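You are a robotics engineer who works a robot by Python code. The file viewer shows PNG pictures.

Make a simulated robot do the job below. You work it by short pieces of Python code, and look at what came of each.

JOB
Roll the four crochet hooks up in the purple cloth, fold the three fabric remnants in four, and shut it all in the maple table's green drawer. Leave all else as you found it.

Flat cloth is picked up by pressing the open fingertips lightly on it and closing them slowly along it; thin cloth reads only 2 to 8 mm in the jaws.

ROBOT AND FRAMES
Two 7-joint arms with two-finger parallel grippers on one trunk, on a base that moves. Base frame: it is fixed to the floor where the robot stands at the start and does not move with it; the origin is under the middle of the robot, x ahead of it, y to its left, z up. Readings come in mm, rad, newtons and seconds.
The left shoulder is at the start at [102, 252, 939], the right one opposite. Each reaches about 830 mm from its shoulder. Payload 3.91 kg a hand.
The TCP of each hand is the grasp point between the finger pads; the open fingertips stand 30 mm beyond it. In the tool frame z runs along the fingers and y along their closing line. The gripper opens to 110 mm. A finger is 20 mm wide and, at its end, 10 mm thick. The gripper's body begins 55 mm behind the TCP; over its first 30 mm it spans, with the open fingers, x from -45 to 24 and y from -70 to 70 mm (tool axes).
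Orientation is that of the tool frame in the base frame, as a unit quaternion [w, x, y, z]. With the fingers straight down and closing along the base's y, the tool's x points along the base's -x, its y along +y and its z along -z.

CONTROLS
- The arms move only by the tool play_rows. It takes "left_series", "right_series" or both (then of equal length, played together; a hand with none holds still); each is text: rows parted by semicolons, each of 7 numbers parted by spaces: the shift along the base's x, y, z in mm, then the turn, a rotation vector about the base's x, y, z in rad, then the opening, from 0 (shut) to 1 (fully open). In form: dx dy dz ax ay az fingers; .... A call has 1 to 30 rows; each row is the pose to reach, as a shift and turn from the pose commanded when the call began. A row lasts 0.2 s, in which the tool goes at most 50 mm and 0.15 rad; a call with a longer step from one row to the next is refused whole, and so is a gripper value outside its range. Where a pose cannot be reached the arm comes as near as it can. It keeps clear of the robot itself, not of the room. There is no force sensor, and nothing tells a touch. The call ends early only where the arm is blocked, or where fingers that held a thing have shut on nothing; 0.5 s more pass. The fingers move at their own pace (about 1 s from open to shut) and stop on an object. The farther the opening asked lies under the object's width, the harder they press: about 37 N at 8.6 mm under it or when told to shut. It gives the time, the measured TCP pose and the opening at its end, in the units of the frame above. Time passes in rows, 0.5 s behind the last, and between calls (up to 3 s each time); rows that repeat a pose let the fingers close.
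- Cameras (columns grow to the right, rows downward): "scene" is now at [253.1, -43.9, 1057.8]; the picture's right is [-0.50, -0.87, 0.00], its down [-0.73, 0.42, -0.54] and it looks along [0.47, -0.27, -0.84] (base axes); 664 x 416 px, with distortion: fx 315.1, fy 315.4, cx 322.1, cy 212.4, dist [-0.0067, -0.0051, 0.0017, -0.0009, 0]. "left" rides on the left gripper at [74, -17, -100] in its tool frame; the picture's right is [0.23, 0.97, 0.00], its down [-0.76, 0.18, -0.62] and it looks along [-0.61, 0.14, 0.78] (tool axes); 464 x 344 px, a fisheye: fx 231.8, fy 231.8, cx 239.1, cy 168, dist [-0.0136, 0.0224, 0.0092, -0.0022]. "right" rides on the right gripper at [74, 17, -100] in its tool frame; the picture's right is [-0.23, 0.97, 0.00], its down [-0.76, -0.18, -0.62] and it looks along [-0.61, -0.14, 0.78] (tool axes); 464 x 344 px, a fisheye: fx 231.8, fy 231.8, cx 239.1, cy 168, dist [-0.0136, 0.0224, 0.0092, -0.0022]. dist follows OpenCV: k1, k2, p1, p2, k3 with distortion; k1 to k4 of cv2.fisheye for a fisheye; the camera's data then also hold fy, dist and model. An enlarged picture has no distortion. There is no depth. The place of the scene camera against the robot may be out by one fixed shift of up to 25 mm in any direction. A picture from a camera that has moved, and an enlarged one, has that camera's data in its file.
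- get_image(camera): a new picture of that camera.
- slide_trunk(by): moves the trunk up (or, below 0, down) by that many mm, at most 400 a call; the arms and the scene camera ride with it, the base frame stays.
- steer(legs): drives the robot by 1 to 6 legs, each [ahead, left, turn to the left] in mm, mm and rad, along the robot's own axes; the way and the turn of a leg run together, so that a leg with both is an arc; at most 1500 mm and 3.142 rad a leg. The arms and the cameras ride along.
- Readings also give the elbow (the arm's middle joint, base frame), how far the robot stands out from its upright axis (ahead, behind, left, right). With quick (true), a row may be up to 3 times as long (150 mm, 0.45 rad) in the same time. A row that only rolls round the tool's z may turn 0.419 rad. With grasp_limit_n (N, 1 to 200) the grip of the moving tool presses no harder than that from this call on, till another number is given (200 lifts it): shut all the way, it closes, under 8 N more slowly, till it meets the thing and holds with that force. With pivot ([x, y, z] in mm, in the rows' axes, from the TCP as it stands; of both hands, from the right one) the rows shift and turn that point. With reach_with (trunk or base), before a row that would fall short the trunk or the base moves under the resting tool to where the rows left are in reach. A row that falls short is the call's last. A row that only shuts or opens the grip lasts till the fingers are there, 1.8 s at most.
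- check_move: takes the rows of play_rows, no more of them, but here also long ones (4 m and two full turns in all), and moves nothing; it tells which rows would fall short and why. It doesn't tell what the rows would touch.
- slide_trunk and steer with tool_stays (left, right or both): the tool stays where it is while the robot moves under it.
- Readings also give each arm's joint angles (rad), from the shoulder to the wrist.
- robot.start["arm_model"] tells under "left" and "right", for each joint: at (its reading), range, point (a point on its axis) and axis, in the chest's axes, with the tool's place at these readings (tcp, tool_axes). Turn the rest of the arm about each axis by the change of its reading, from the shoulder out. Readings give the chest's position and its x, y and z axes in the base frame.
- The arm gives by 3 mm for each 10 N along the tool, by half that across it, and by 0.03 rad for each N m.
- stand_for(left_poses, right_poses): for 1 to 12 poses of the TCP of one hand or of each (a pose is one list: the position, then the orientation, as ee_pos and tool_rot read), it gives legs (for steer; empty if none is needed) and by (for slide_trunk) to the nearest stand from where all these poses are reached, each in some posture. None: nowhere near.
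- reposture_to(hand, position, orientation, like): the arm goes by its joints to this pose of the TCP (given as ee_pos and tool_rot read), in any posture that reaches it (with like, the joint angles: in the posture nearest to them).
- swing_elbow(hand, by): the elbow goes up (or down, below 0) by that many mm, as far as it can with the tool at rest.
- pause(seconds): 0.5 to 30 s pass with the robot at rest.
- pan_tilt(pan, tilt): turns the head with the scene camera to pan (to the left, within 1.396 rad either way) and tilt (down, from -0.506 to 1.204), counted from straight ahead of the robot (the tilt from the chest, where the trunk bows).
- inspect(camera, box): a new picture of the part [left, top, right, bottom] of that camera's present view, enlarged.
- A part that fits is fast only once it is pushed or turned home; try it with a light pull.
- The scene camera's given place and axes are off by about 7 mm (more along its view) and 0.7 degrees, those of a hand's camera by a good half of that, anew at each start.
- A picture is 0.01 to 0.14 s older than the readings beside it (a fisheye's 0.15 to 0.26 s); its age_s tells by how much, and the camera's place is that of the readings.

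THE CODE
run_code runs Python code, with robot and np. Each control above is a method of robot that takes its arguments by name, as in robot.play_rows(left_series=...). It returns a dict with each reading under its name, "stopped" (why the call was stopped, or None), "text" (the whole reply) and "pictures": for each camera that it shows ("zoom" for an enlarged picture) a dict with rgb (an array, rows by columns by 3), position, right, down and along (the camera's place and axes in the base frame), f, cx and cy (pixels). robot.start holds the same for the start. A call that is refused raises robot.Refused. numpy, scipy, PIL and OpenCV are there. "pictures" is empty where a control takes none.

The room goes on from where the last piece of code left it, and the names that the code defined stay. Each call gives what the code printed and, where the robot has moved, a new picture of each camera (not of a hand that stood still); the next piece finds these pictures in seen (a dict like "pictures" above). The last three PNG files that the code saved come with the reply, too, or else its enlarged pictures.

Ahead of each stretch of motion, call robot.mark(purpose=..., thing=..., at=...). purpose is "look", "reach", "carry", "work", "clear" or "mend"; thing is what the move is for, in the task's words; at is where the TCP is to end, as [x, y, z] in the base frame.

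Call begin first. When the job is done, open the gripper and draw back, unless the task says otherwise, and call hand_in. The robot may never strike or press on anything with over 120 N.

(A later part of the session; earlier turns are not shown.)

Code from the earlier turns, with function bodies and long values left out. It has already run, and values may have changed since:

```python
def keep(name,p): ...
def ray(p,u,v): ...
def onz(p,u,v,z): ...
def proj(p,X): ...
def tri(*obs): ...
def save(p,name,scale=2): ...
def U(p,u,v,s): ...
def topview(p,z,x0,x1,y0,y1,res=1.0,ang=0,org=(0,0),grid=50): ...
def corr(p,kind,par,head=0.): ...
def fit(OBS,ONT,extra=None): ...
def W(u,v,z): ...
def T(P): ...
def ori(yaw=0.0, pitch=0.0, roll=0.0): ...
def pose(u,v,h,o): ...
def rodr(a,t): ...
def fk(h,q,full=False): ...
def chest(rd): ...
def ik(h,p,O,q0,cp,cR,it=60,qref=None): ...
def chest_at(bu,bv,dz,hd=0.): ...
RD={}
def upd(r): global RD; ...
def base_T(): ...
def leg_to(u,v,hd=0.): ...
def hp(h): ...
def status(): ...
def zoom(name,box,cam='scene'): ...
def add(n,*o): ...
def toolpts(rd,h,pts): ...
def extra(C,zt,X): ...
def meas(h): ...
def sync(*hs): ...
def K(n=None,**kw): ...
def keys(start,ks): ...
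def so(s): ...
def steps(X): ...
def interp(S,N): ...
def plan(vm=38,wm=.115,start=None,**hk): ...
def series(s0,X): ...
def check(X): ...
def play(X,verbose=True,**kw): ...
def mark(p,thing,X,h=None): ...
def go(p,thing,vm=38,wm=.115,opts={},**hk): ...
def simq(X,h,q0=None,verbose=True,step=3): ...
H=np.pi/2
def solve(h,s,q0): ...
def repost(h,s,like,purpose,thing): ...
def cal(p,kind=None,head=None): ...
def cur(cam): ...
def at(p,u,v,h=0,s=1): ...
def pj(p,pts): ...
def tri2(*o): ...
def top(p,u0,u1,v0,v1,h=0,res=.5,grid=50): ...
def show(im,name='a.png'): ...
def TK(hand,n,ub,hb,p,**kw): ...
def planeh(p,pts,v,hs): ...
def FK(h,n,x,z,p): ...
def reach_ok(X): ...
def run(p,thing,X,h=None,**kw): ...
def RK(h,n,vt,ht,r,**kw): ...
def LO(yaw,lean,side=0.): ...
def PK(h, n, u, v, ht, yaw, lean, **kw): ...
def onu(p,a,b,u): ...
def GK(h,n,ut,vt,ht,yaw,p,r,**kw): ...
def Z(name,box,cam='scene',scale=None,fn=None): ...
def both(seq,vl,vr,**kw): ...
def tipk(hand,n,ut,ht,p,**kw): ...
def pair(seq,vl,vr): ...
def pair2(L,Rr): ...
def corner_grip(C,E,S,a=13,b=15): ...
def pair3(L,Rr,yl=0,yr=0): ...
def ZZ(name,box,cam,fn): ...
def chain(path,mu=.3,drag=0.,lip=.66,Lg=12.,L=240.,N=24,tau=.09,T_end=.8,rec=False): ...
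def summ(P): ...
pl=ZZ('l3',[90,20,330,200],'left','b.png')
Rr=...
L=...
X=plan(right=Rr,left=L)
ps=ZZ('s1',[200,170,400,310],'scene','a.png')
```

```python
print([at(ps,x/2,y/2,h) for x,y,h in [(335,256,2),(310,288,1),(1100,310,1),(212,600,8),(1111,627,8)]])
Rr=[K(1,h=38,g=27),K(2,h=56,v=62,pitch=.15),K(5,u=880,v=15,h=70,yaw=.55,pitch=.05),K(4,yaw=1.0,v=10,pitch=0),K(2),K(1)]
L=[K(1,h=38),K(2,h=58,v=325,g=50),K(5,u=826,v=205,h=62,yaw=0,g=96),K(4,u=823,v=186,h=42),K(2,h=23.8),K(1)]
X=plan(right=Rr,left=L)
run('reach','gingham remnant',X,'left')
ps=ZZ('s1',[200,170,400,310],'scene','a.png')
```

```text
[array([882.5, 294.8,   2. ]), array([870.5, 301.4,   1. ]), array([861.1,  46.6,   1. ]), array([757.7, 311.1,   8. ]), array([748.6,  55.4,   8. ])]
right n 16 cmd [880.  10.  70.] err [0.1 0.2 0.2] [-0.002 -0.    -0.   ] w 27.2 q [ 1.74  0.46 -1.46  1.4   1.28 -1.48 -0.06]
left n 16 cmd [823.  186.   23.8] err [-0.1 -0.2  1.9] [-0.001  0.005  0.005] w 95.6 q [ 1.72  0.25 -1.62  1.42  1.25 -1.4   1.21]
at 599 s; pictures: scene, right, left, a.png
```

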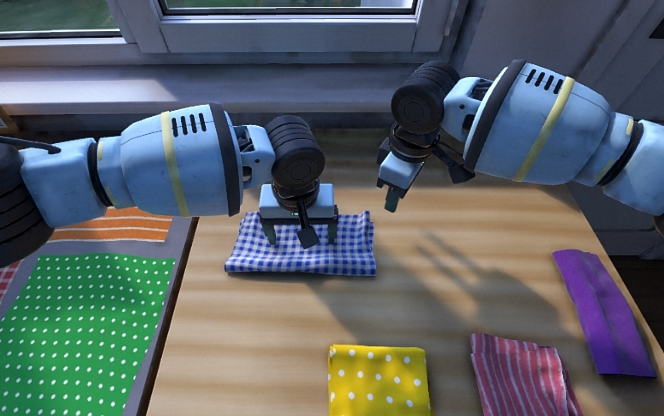

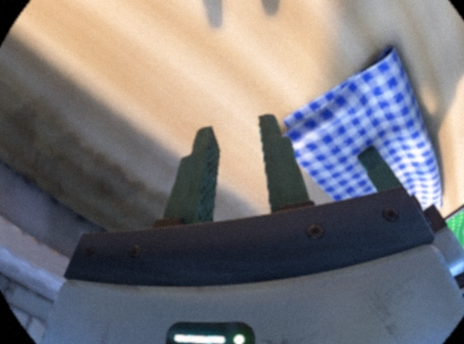

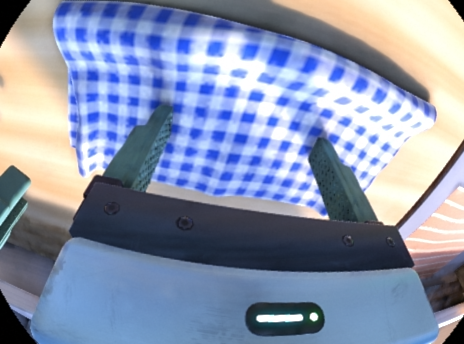

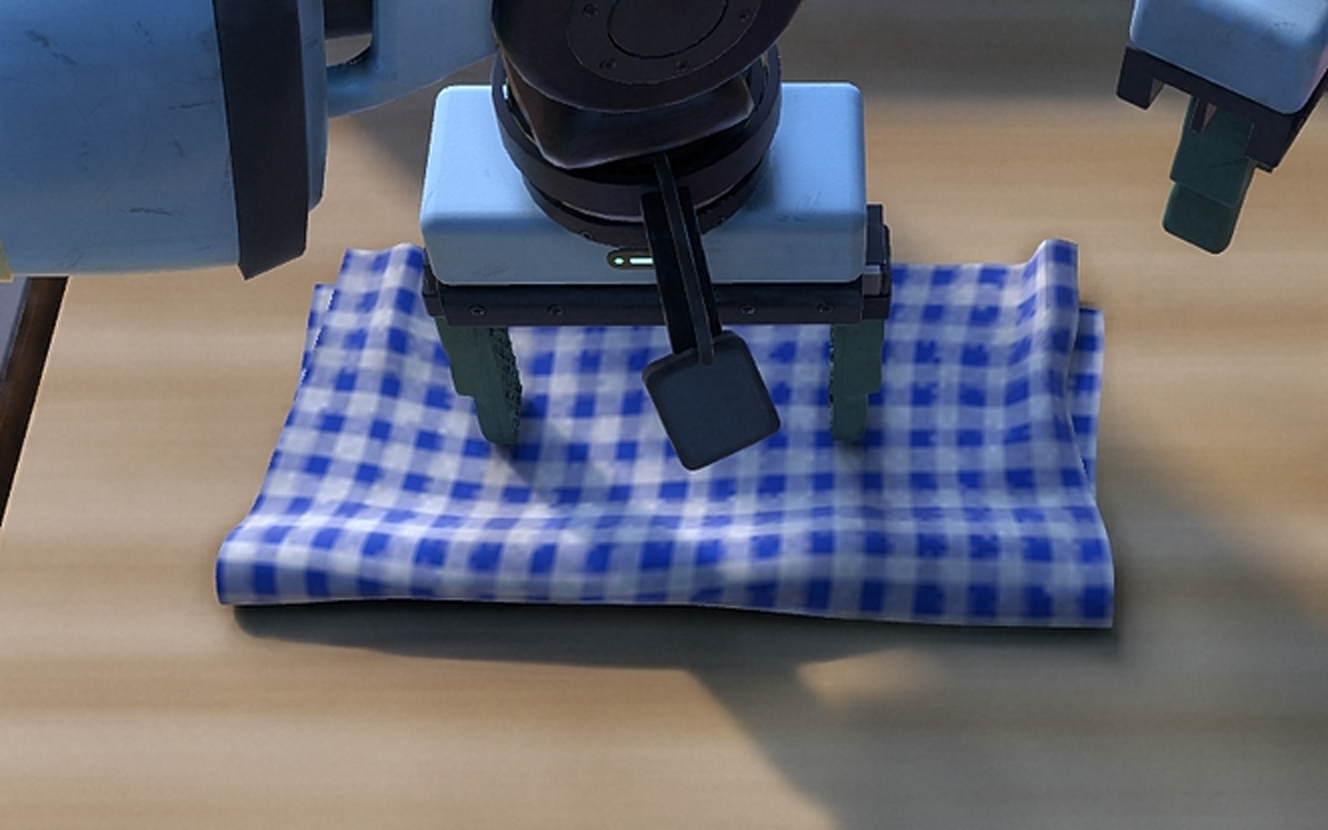

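```python
X=plan(left=[K(16,u=797,v=214,yaw=-1.535),K(1)],right=[K(16,u=890,v=40,yaw=H),K(1)])
run('work','gingham remnant',X,'left')
ps=ZZ('s1',[170,150,410,360],'scene','a.png')
```

```text
left n 21 cmd [797.  214.   23.8] err [ 0.7 -0.4  1.8] [ 0.002  0.002 -0.001] w 95.8 q [ 1.82  0.35 -1.78  1.59  1.32 -1.29 -0.23]
right n 21 cmd [890.  40.  70.] err [-0.4 -0.1  0.5] [-0.002 -0.    -0.   ] w 27.2 q [ 1.78  0.37 -1.5   1.31  1.31 -1.46 -0.62]
at 604 s; pictures: scene, right, left, a.png
```

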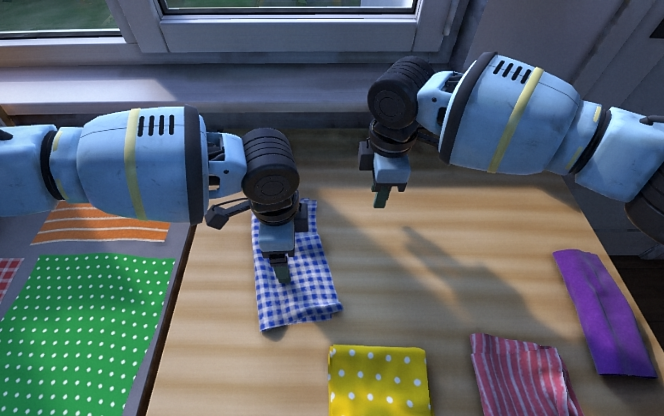

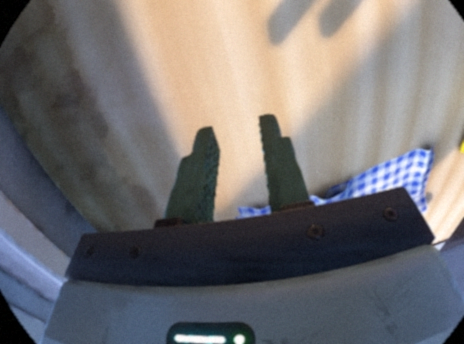

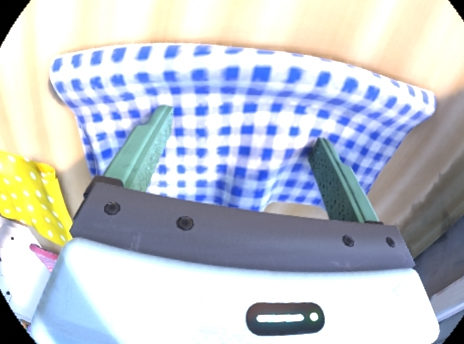

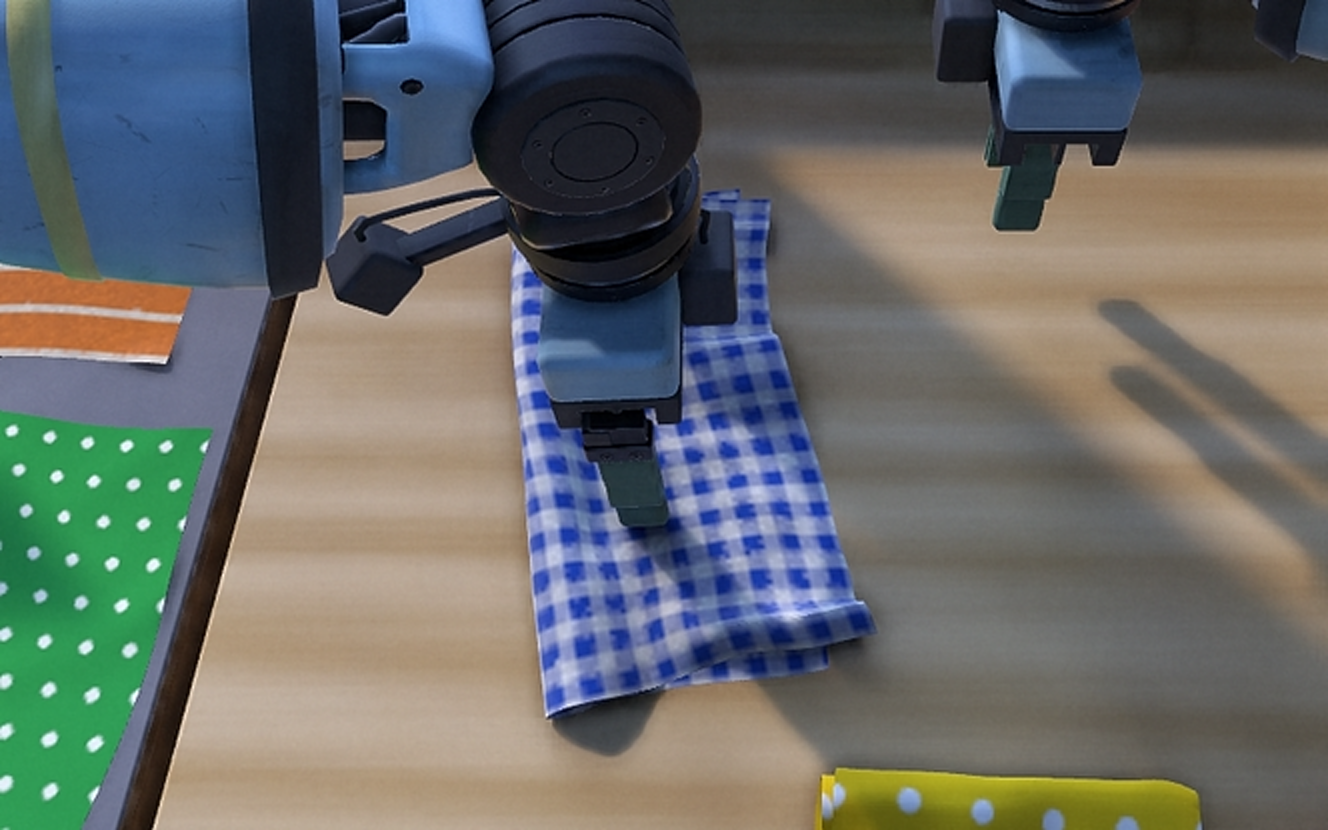

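```python
for n,(x,y,h) in dict(NL=(548,715,8),L2=(525,500,10),L3=(512,280,10),NRtop=(873,632,2),NRlow=(828,667,1),R2=(778,335,5),FRtop=(770,200,3),FRlow=(738,190,1)).items(): print(n,at(ps,x/2,y/2,h))
pl=cur('left')
for n,(x,y,h) in dict(NL=(50,70,8),M=(240,47,10),FL=(435,100,8)).items(): print(n,at(pl,x,y,h))
show(top(pl,640,960,120,320,h=3,res=.35,grid=20),'b.png')
show(top(ps,640,960,110,320,h=3,res=.35,grid=20),'a.png')
```

```text
NL [659.7 237.6   8. ]
L2 [747.  256.7  10. ]
L3 [859.1 276.5  10. ]
NRtop [693.2 111.7   2. ]
NRlow [679.7 130.1   1. ]
R2 [831.2 150.3   5. ]
FRtop [912.  154.7   3. ]
FRlow [920. 171.   1.]
NL [667.4 239.7   8. ]
M [781.7 269.3  10. ]
FL [913.6 286.6   8. ]
at 604 s; pictures: b.png, a.png
```

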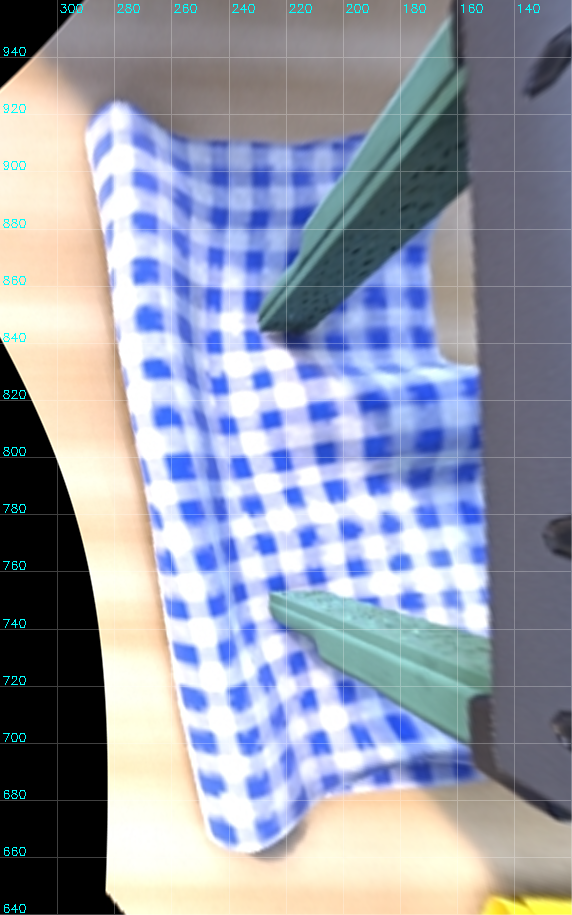

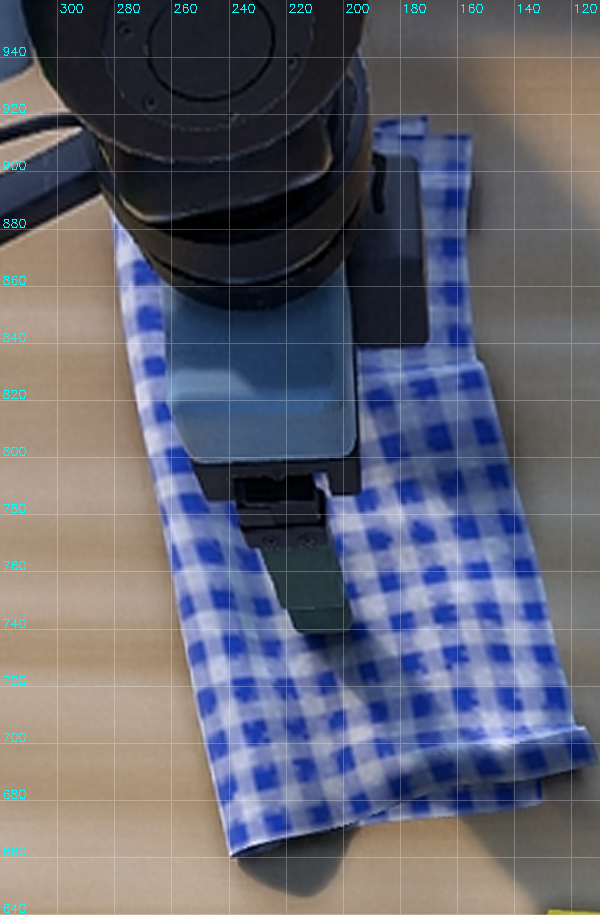

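```python
X=plan(left=[K(1,pitch=.012,h=23.6),K(4,u=798,v=226,yaw=-1.76),K(1)])
run('work','gingham remnant',X,'left')
ps=ZZ('s1',[170,150,410,360],'scene','a.png')
pl=cur('left')
show(top(pl,640,960,120,320,h=3,res=.35,grid=20),'b.png')
```

```text
left n 6 cmd [798.  226.   23.6] err [-0.5 -1.5  2.1] [ 0.    -0.006  0.001] w 95.6 q [ 1.83  0.38 -1.79  1.61  1.32 -1.28 -0.46]
at 605 s; pictures: scene, left, a.png, b.png
```

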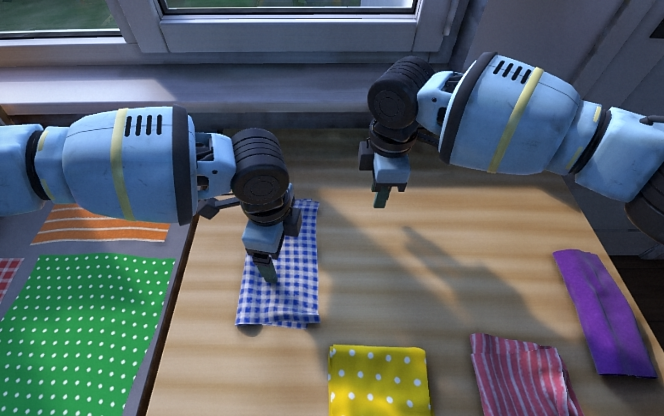

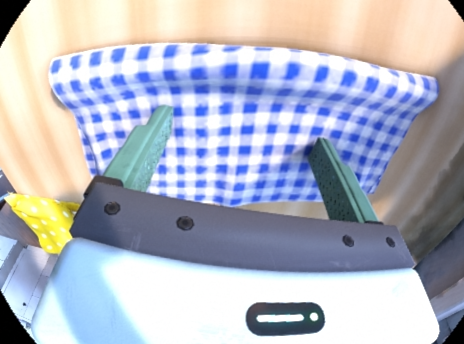

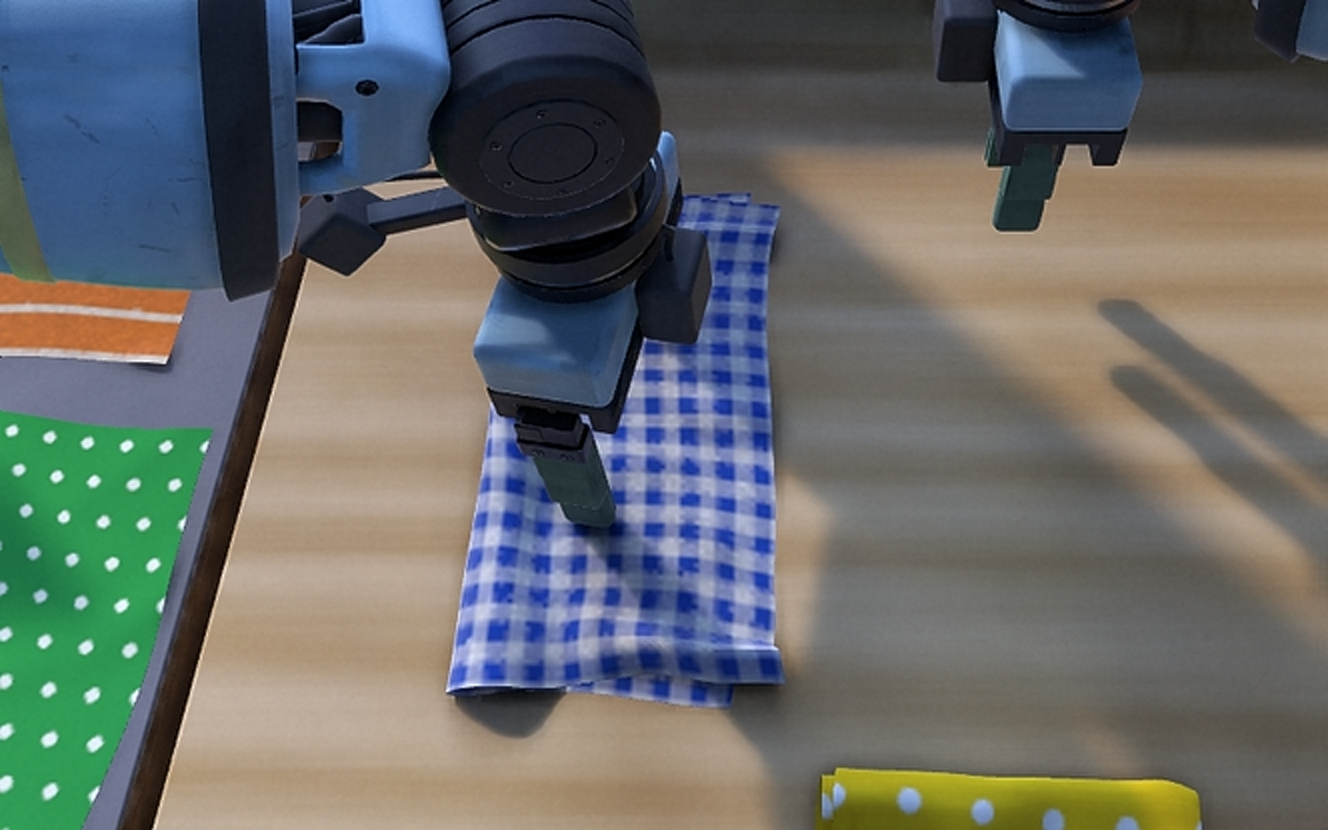

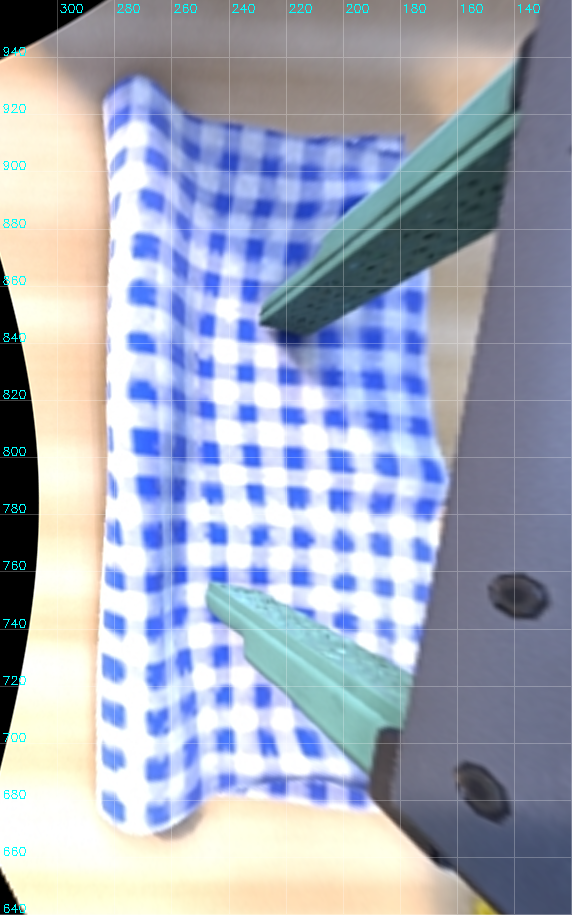

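```python
L=[K(2,h=52,pitch=0),K(4,u=860,v=268,h=64,yaw=-H,g=40,roll=-.1),GK('left',3,888,270,22,-H,0,-.15,g=27)]
Rr=[K(2),K(4,u=888,v=110,h=62,roll=.1),GK('right',3,888,182,18,H,0,.15,g=27)]
X=plan(left=L,right=Rr)
run('reach','gingham remnant',X,'left')
pl=ZZ('l3',[130,20,350,210],'left','a.png')
pr=ZZ('r2',[130,20,350,210],'right','b.png')
ps=ZZ('s1',[220,170,360,260],'scene','c.png')
```

```text
left n 9 cmd [888.  274.5  47.4] err [ 0.4  0.6 -0.4] [-0.002 -0.003 -0.004] w 68.6 q [ 1.82  0.44 -1.65  1.32  1.5  -1.22 -0.7 ]
right n 9 cmd [888.  177.5  46.1] err [0.  0.6 0.2] [-0.002 -0.001 -0.003] w 27.2 q [ 1.72  0.05 -1.48  1.02  1.32 -1.33 -0.6 ]
at 610 s; pictures: scene, right, left, a.png, b.png, c.png
```

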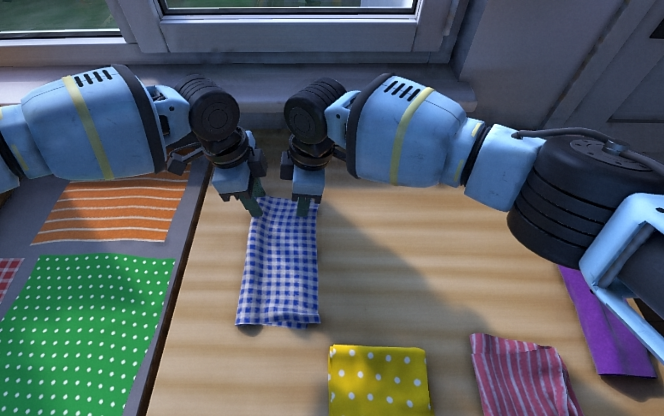

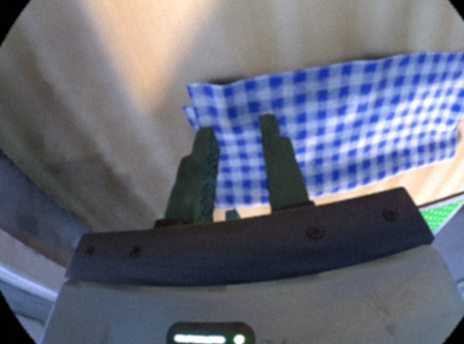

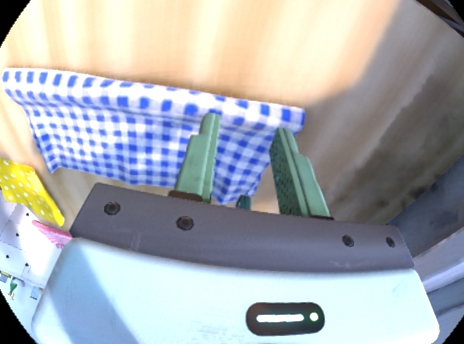

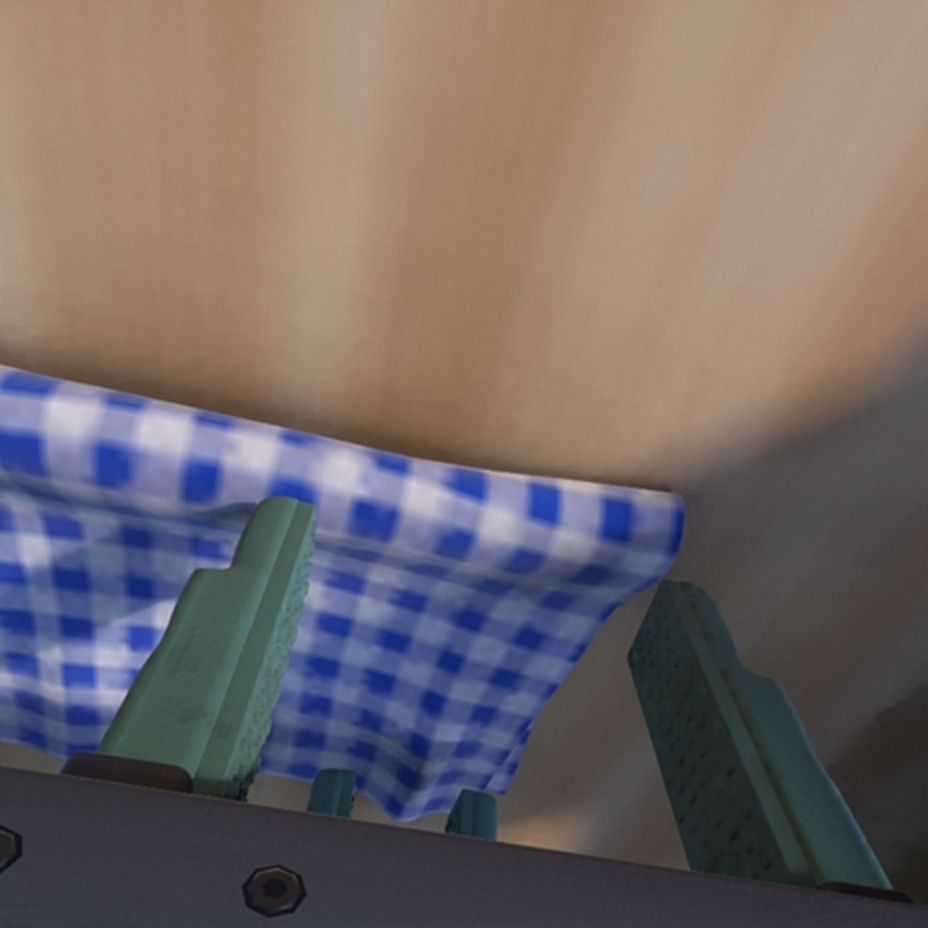

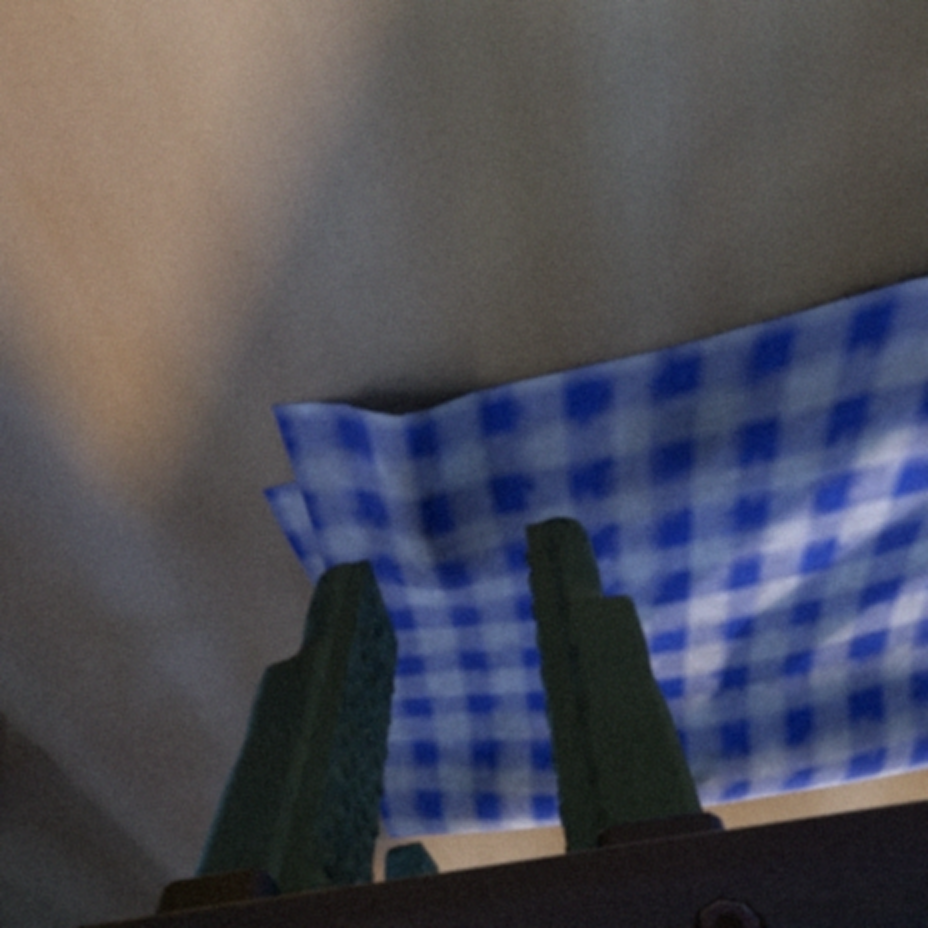

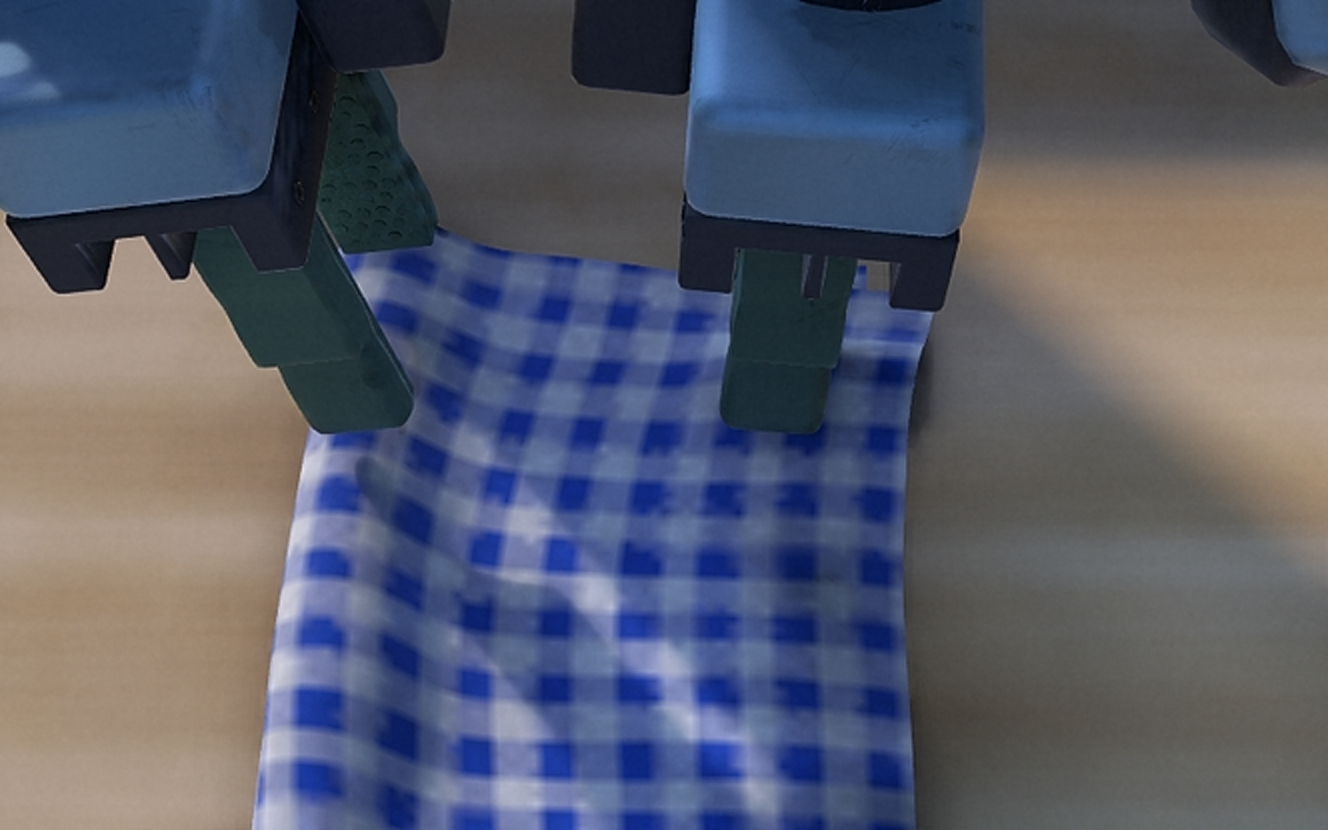

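```python
for n,(x,y,h) in dict(top=(274,406,2),low=(264,491,0),low2=(320,577,0),top2=(303,487,1),ridge=(400,413,8),side=(700,340,1)).items(): print('R',n,at(pr,x/2,y/2,h))
for n,(x,y,h) in dict(apex=(680,493,4),top=(682,545,10),e1=(610,615,2),e2=(540,710,-2),side=(400,456,4),side2=(0,365,4)).items(): print('L',n,at(pl,x/2,y/2,h))
print(RD['left_grip_width'])
```

```text
R top [910.8 147.8   2. ]
R low [920.  163.5  -0. ]
R low2 [917.2 185.1  -0. ]
R top2 [912.3 164.    1. ]
R ridge [889.6 151.7   8. ]
R side [839.4 155.4   1. ]
L apex [924.9 292.    4. ]
L top [927.6 284.7  10. ]
L e1 [923.7 258.2   2. ]
L e2 [919.2 219.4  -2. ]
L side [871.2 286.8   4. ]
L side2 [800.  287.2   4. ]
68.6
at 610 s; pictures: none, as the robot has not moved
```

```python
L=[GK('left',2,901,272,16,-H,0,-.15,g=27),GK('left',2,901,272,-2.2,-H,0,-.15),K(1),K(5,g=7),K(1,g=0),K(1)]
Rr=[GK('right',2,889.5,181,13,H,0,.15,g=27),GK('right',2,889.5,181,-1.8,H,0,.15),K(1),K(5,g=7),K(1,g=0),K(1)]
X=plan(left=L,right=Rr)
run('reach','gingham remnant far end',X,'left')
pl=ZZ('l3',[130,20,350,210],'left','a.png')
pr=ZZ('r2',[130,20,350,210],'right','b.png')
ps=ZZ('s1',[220,170,360,260],'scene','c.png')
```

```text
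left n 12 cmd [901.  276.5  23.2] err [ 0.3 -0.7  2.5] [-0.006 -0.002 -0.002] w 1.8 q [ 1.79  0.4  -1.67  1.21  1.51 -1.18 -0.77]
right n 12 cmd [889.5 176.5  26.3] err [0.4 0.8 3.6] [-0.     0.003  0.004] w 1.8 q [ 1.69  0.04 -1.48  0.98  1.3  -1.3  -0.64]
at 621 s; pictures: scene, right, left, a.png, b.png, c.png
```

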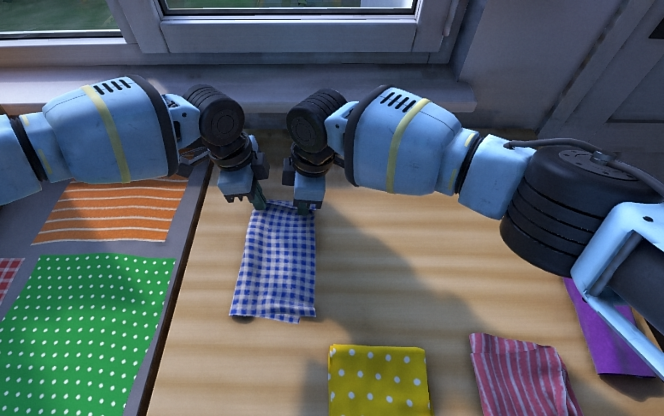

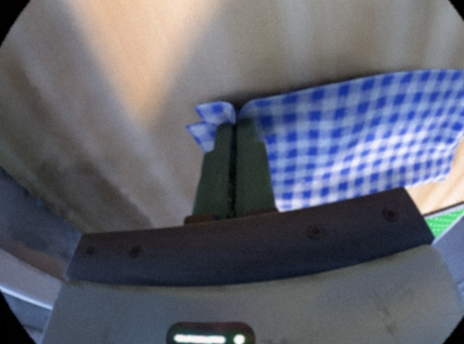

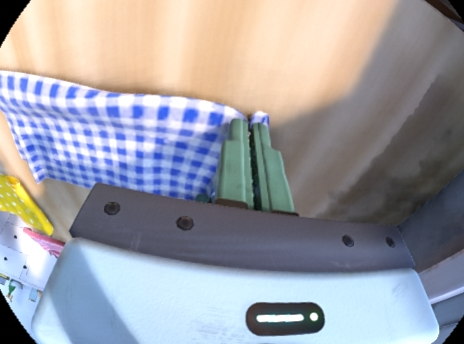

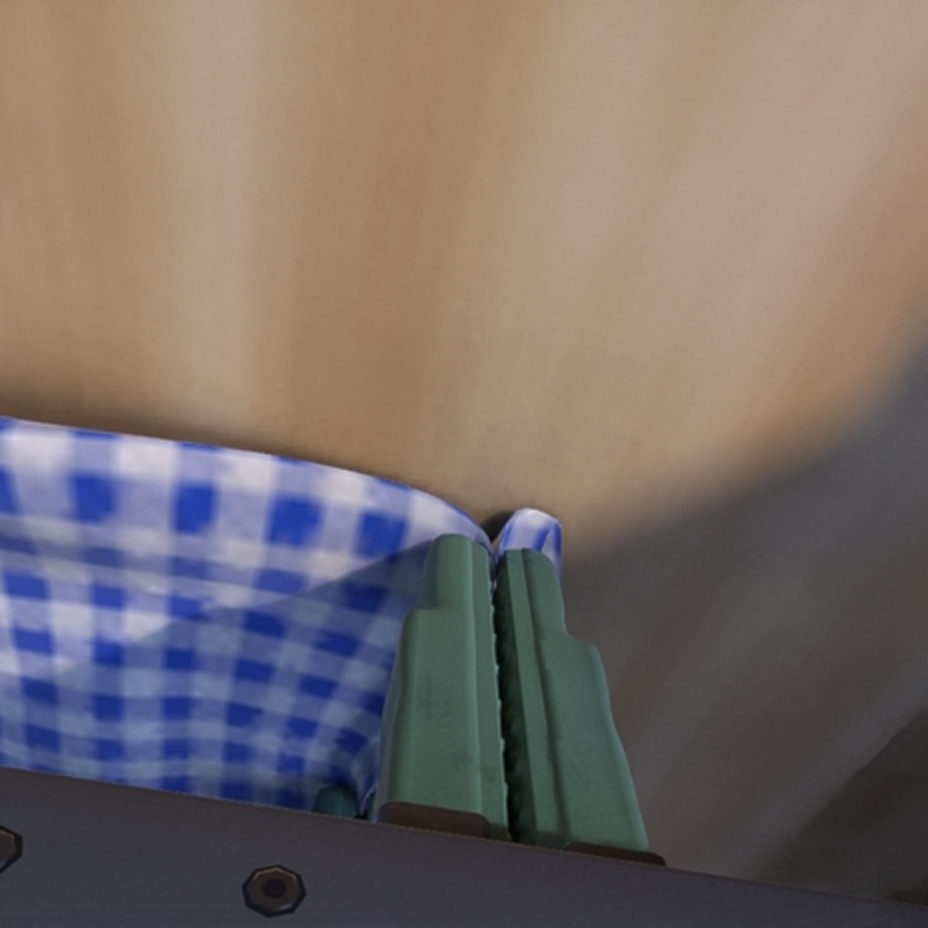

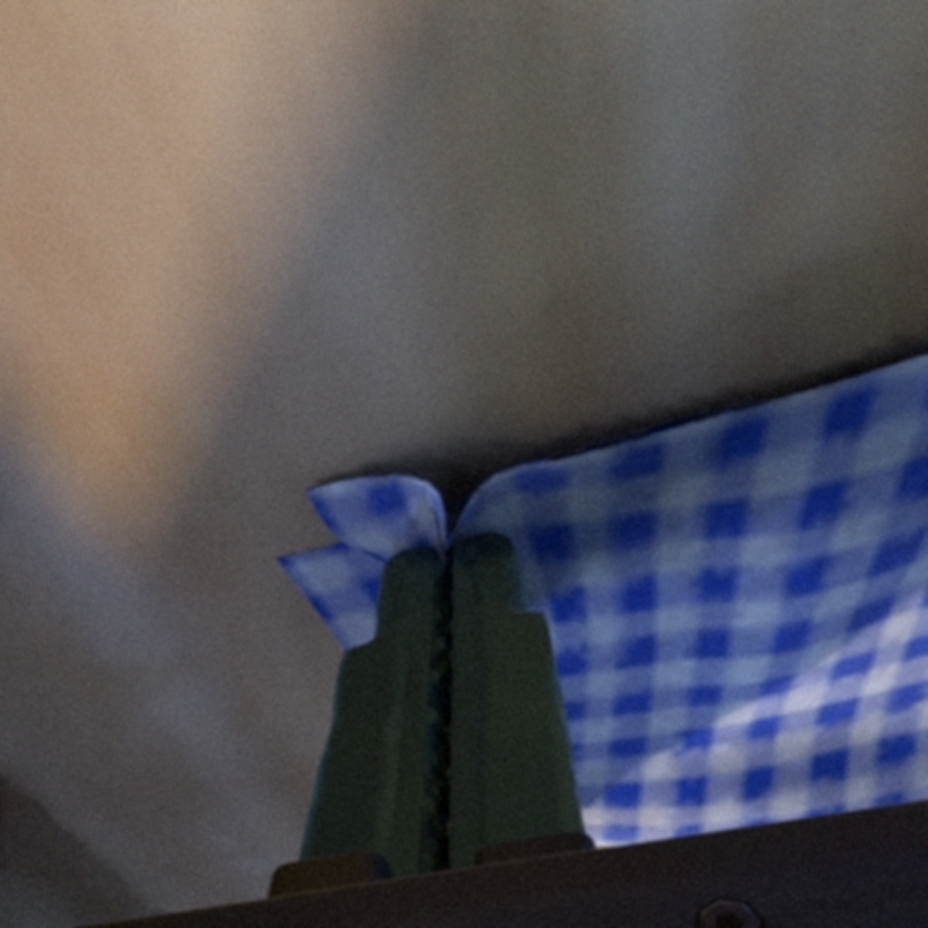

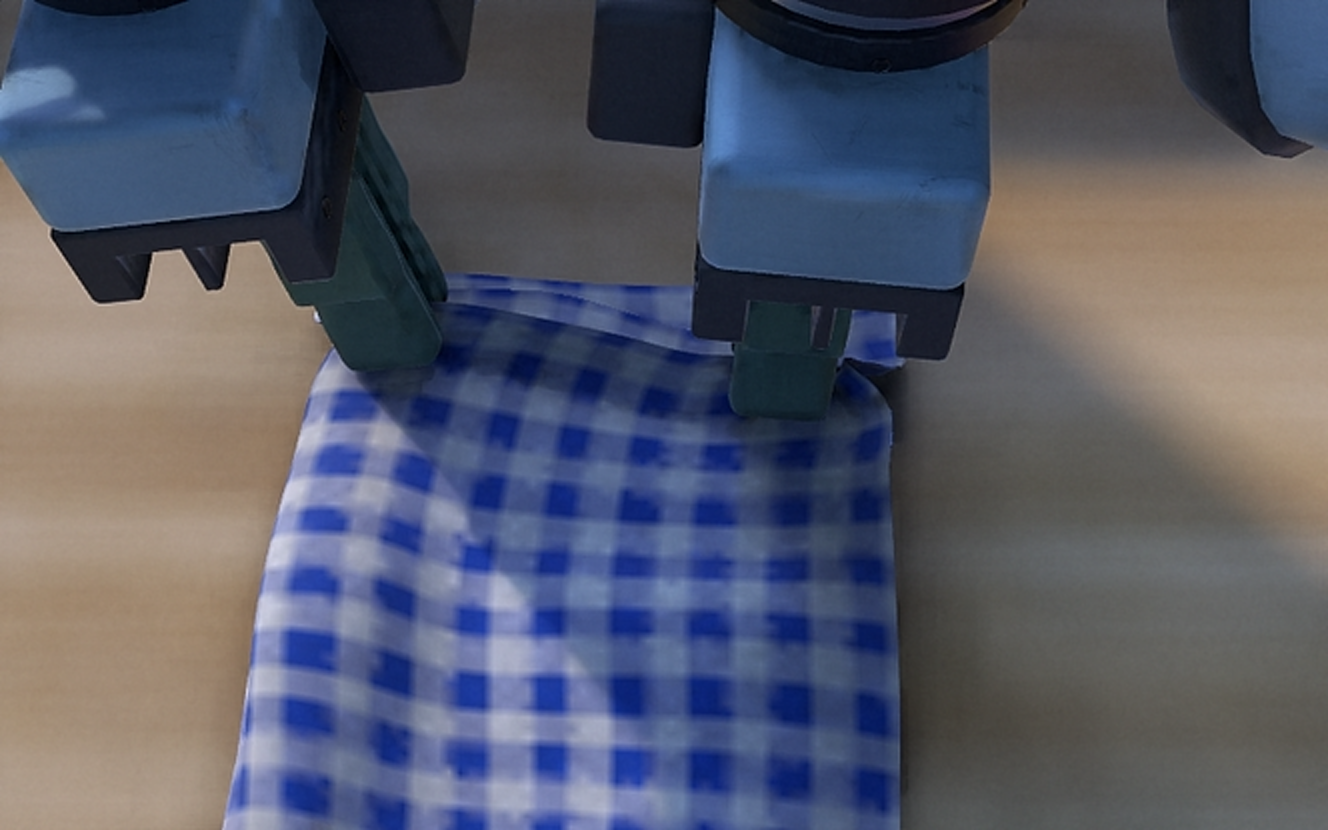

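```python
for n,(x,y,h) in dict(top=(309,491,2),low=(277,559,0),low2=(345,648,0),low3=(345,545,0)).items(): print('R',n,at(pr,x/2,y/2,h))
for n,(x,y,h) in dict(low=(690,286,1),low2=(450,274,2),top=(690,330,2)).items(): print('S',n,at(ps,x/2,y/2,h))
ps2=ZZ('s2',[220,280,340,340],'scene','c.png')
pr2=ZZ('r3',[175,85,285,175],'right','b.png')
```

```text
R top [907.8 155.5   2. ]
R low [919. 168.  -0.]
R low2 [914.7 191.5  -0. ]
R low3 [906.4 168.3  -0. ]
S low [912.7 202.7   1. ]
S low2 [915.4 254.9   2. ]
S top [900. 202.   2.]
at 621 s; pictures: c.png, b.png
```

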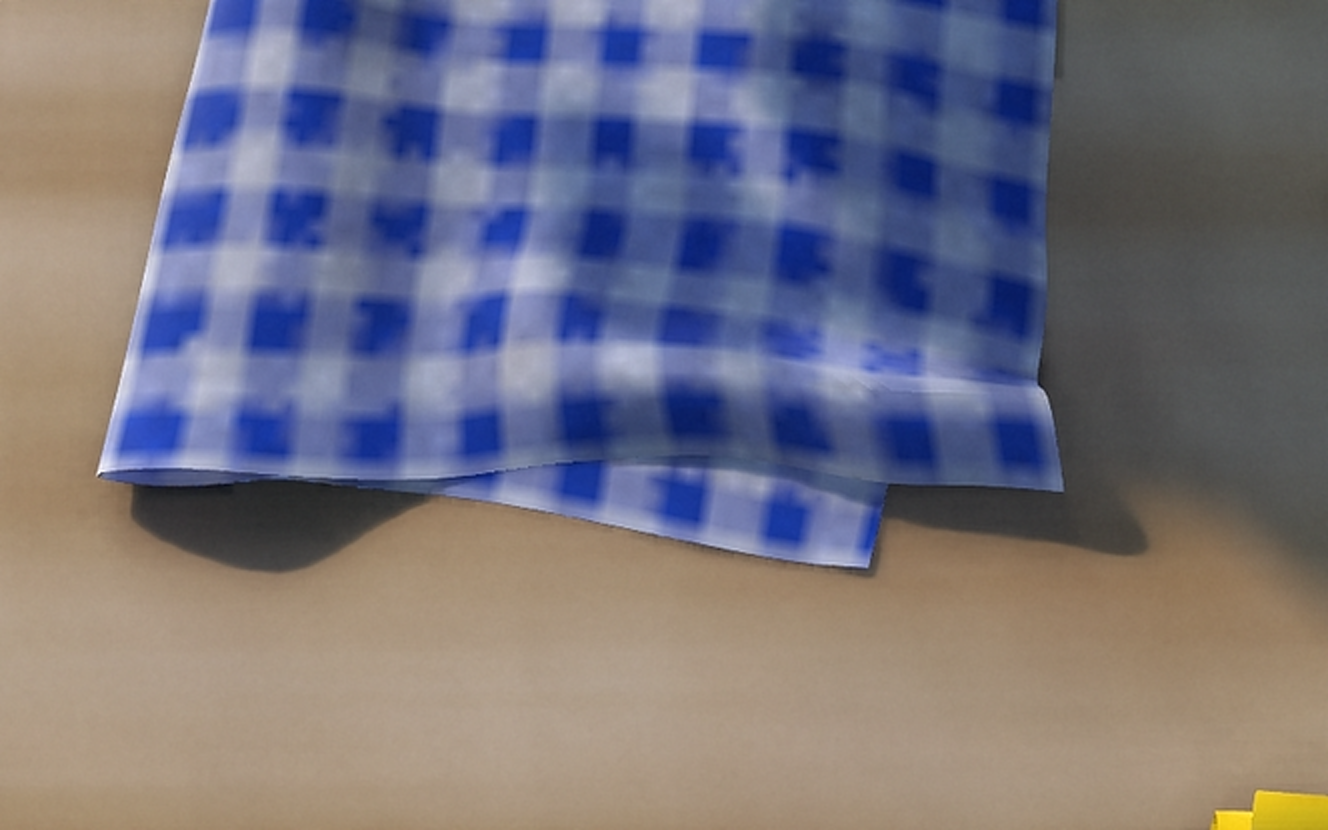

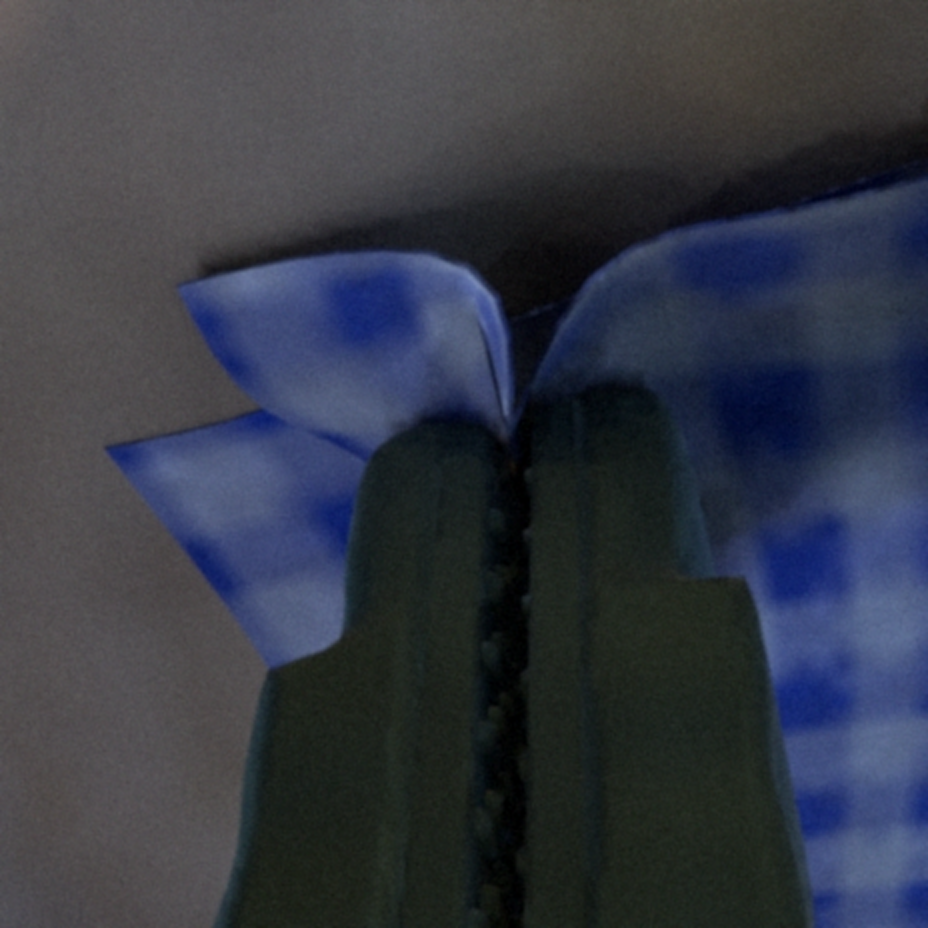

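```python
L=[GK('left',2,901,272,3,-H,0,-.25),GK('left',3,901,272,4,-H,0,-.32),K(1),K(2),K(1),K(6),K(1),K(1)]
Rr=[GK('right',2,889.5,181,6,H,0,.12,g=14),GK('right',3,890.5,183,8,H,0,.02,g=36),K(1),K(2,h=25.3),K(1),K(6,g=7,du=-5),K(1,g=0),K(1)]
X=plan(left=L,right=Rr)
run('mend','gingham remnant far end',X,'right')
pr2=ZZ('r3',[150,70,310,190],'right','b.png')
ps=ZZ('s1',[220,170,360,260],'scene','c.png')
```

```text
left n 17 cmd [901.  281.4  28.2] err [-0.7 -0.1  0.6] [ 0.003 -0.002  0.002] w 1.8 q [ 1.74  0.48 -1.58  1.24  1.59 -1.1  -0.87]
right n 17 cmd [885.5 182.4  25.3] err [0.9 0.6 3.8] [-0.002 -0.     0.002] w 2.2 q [ 1.71 -0.05 -1.52  0.89  1.26 -1.39 -0.61]
at 626 s; pictures: scene, right, left, b.png, c.png
```

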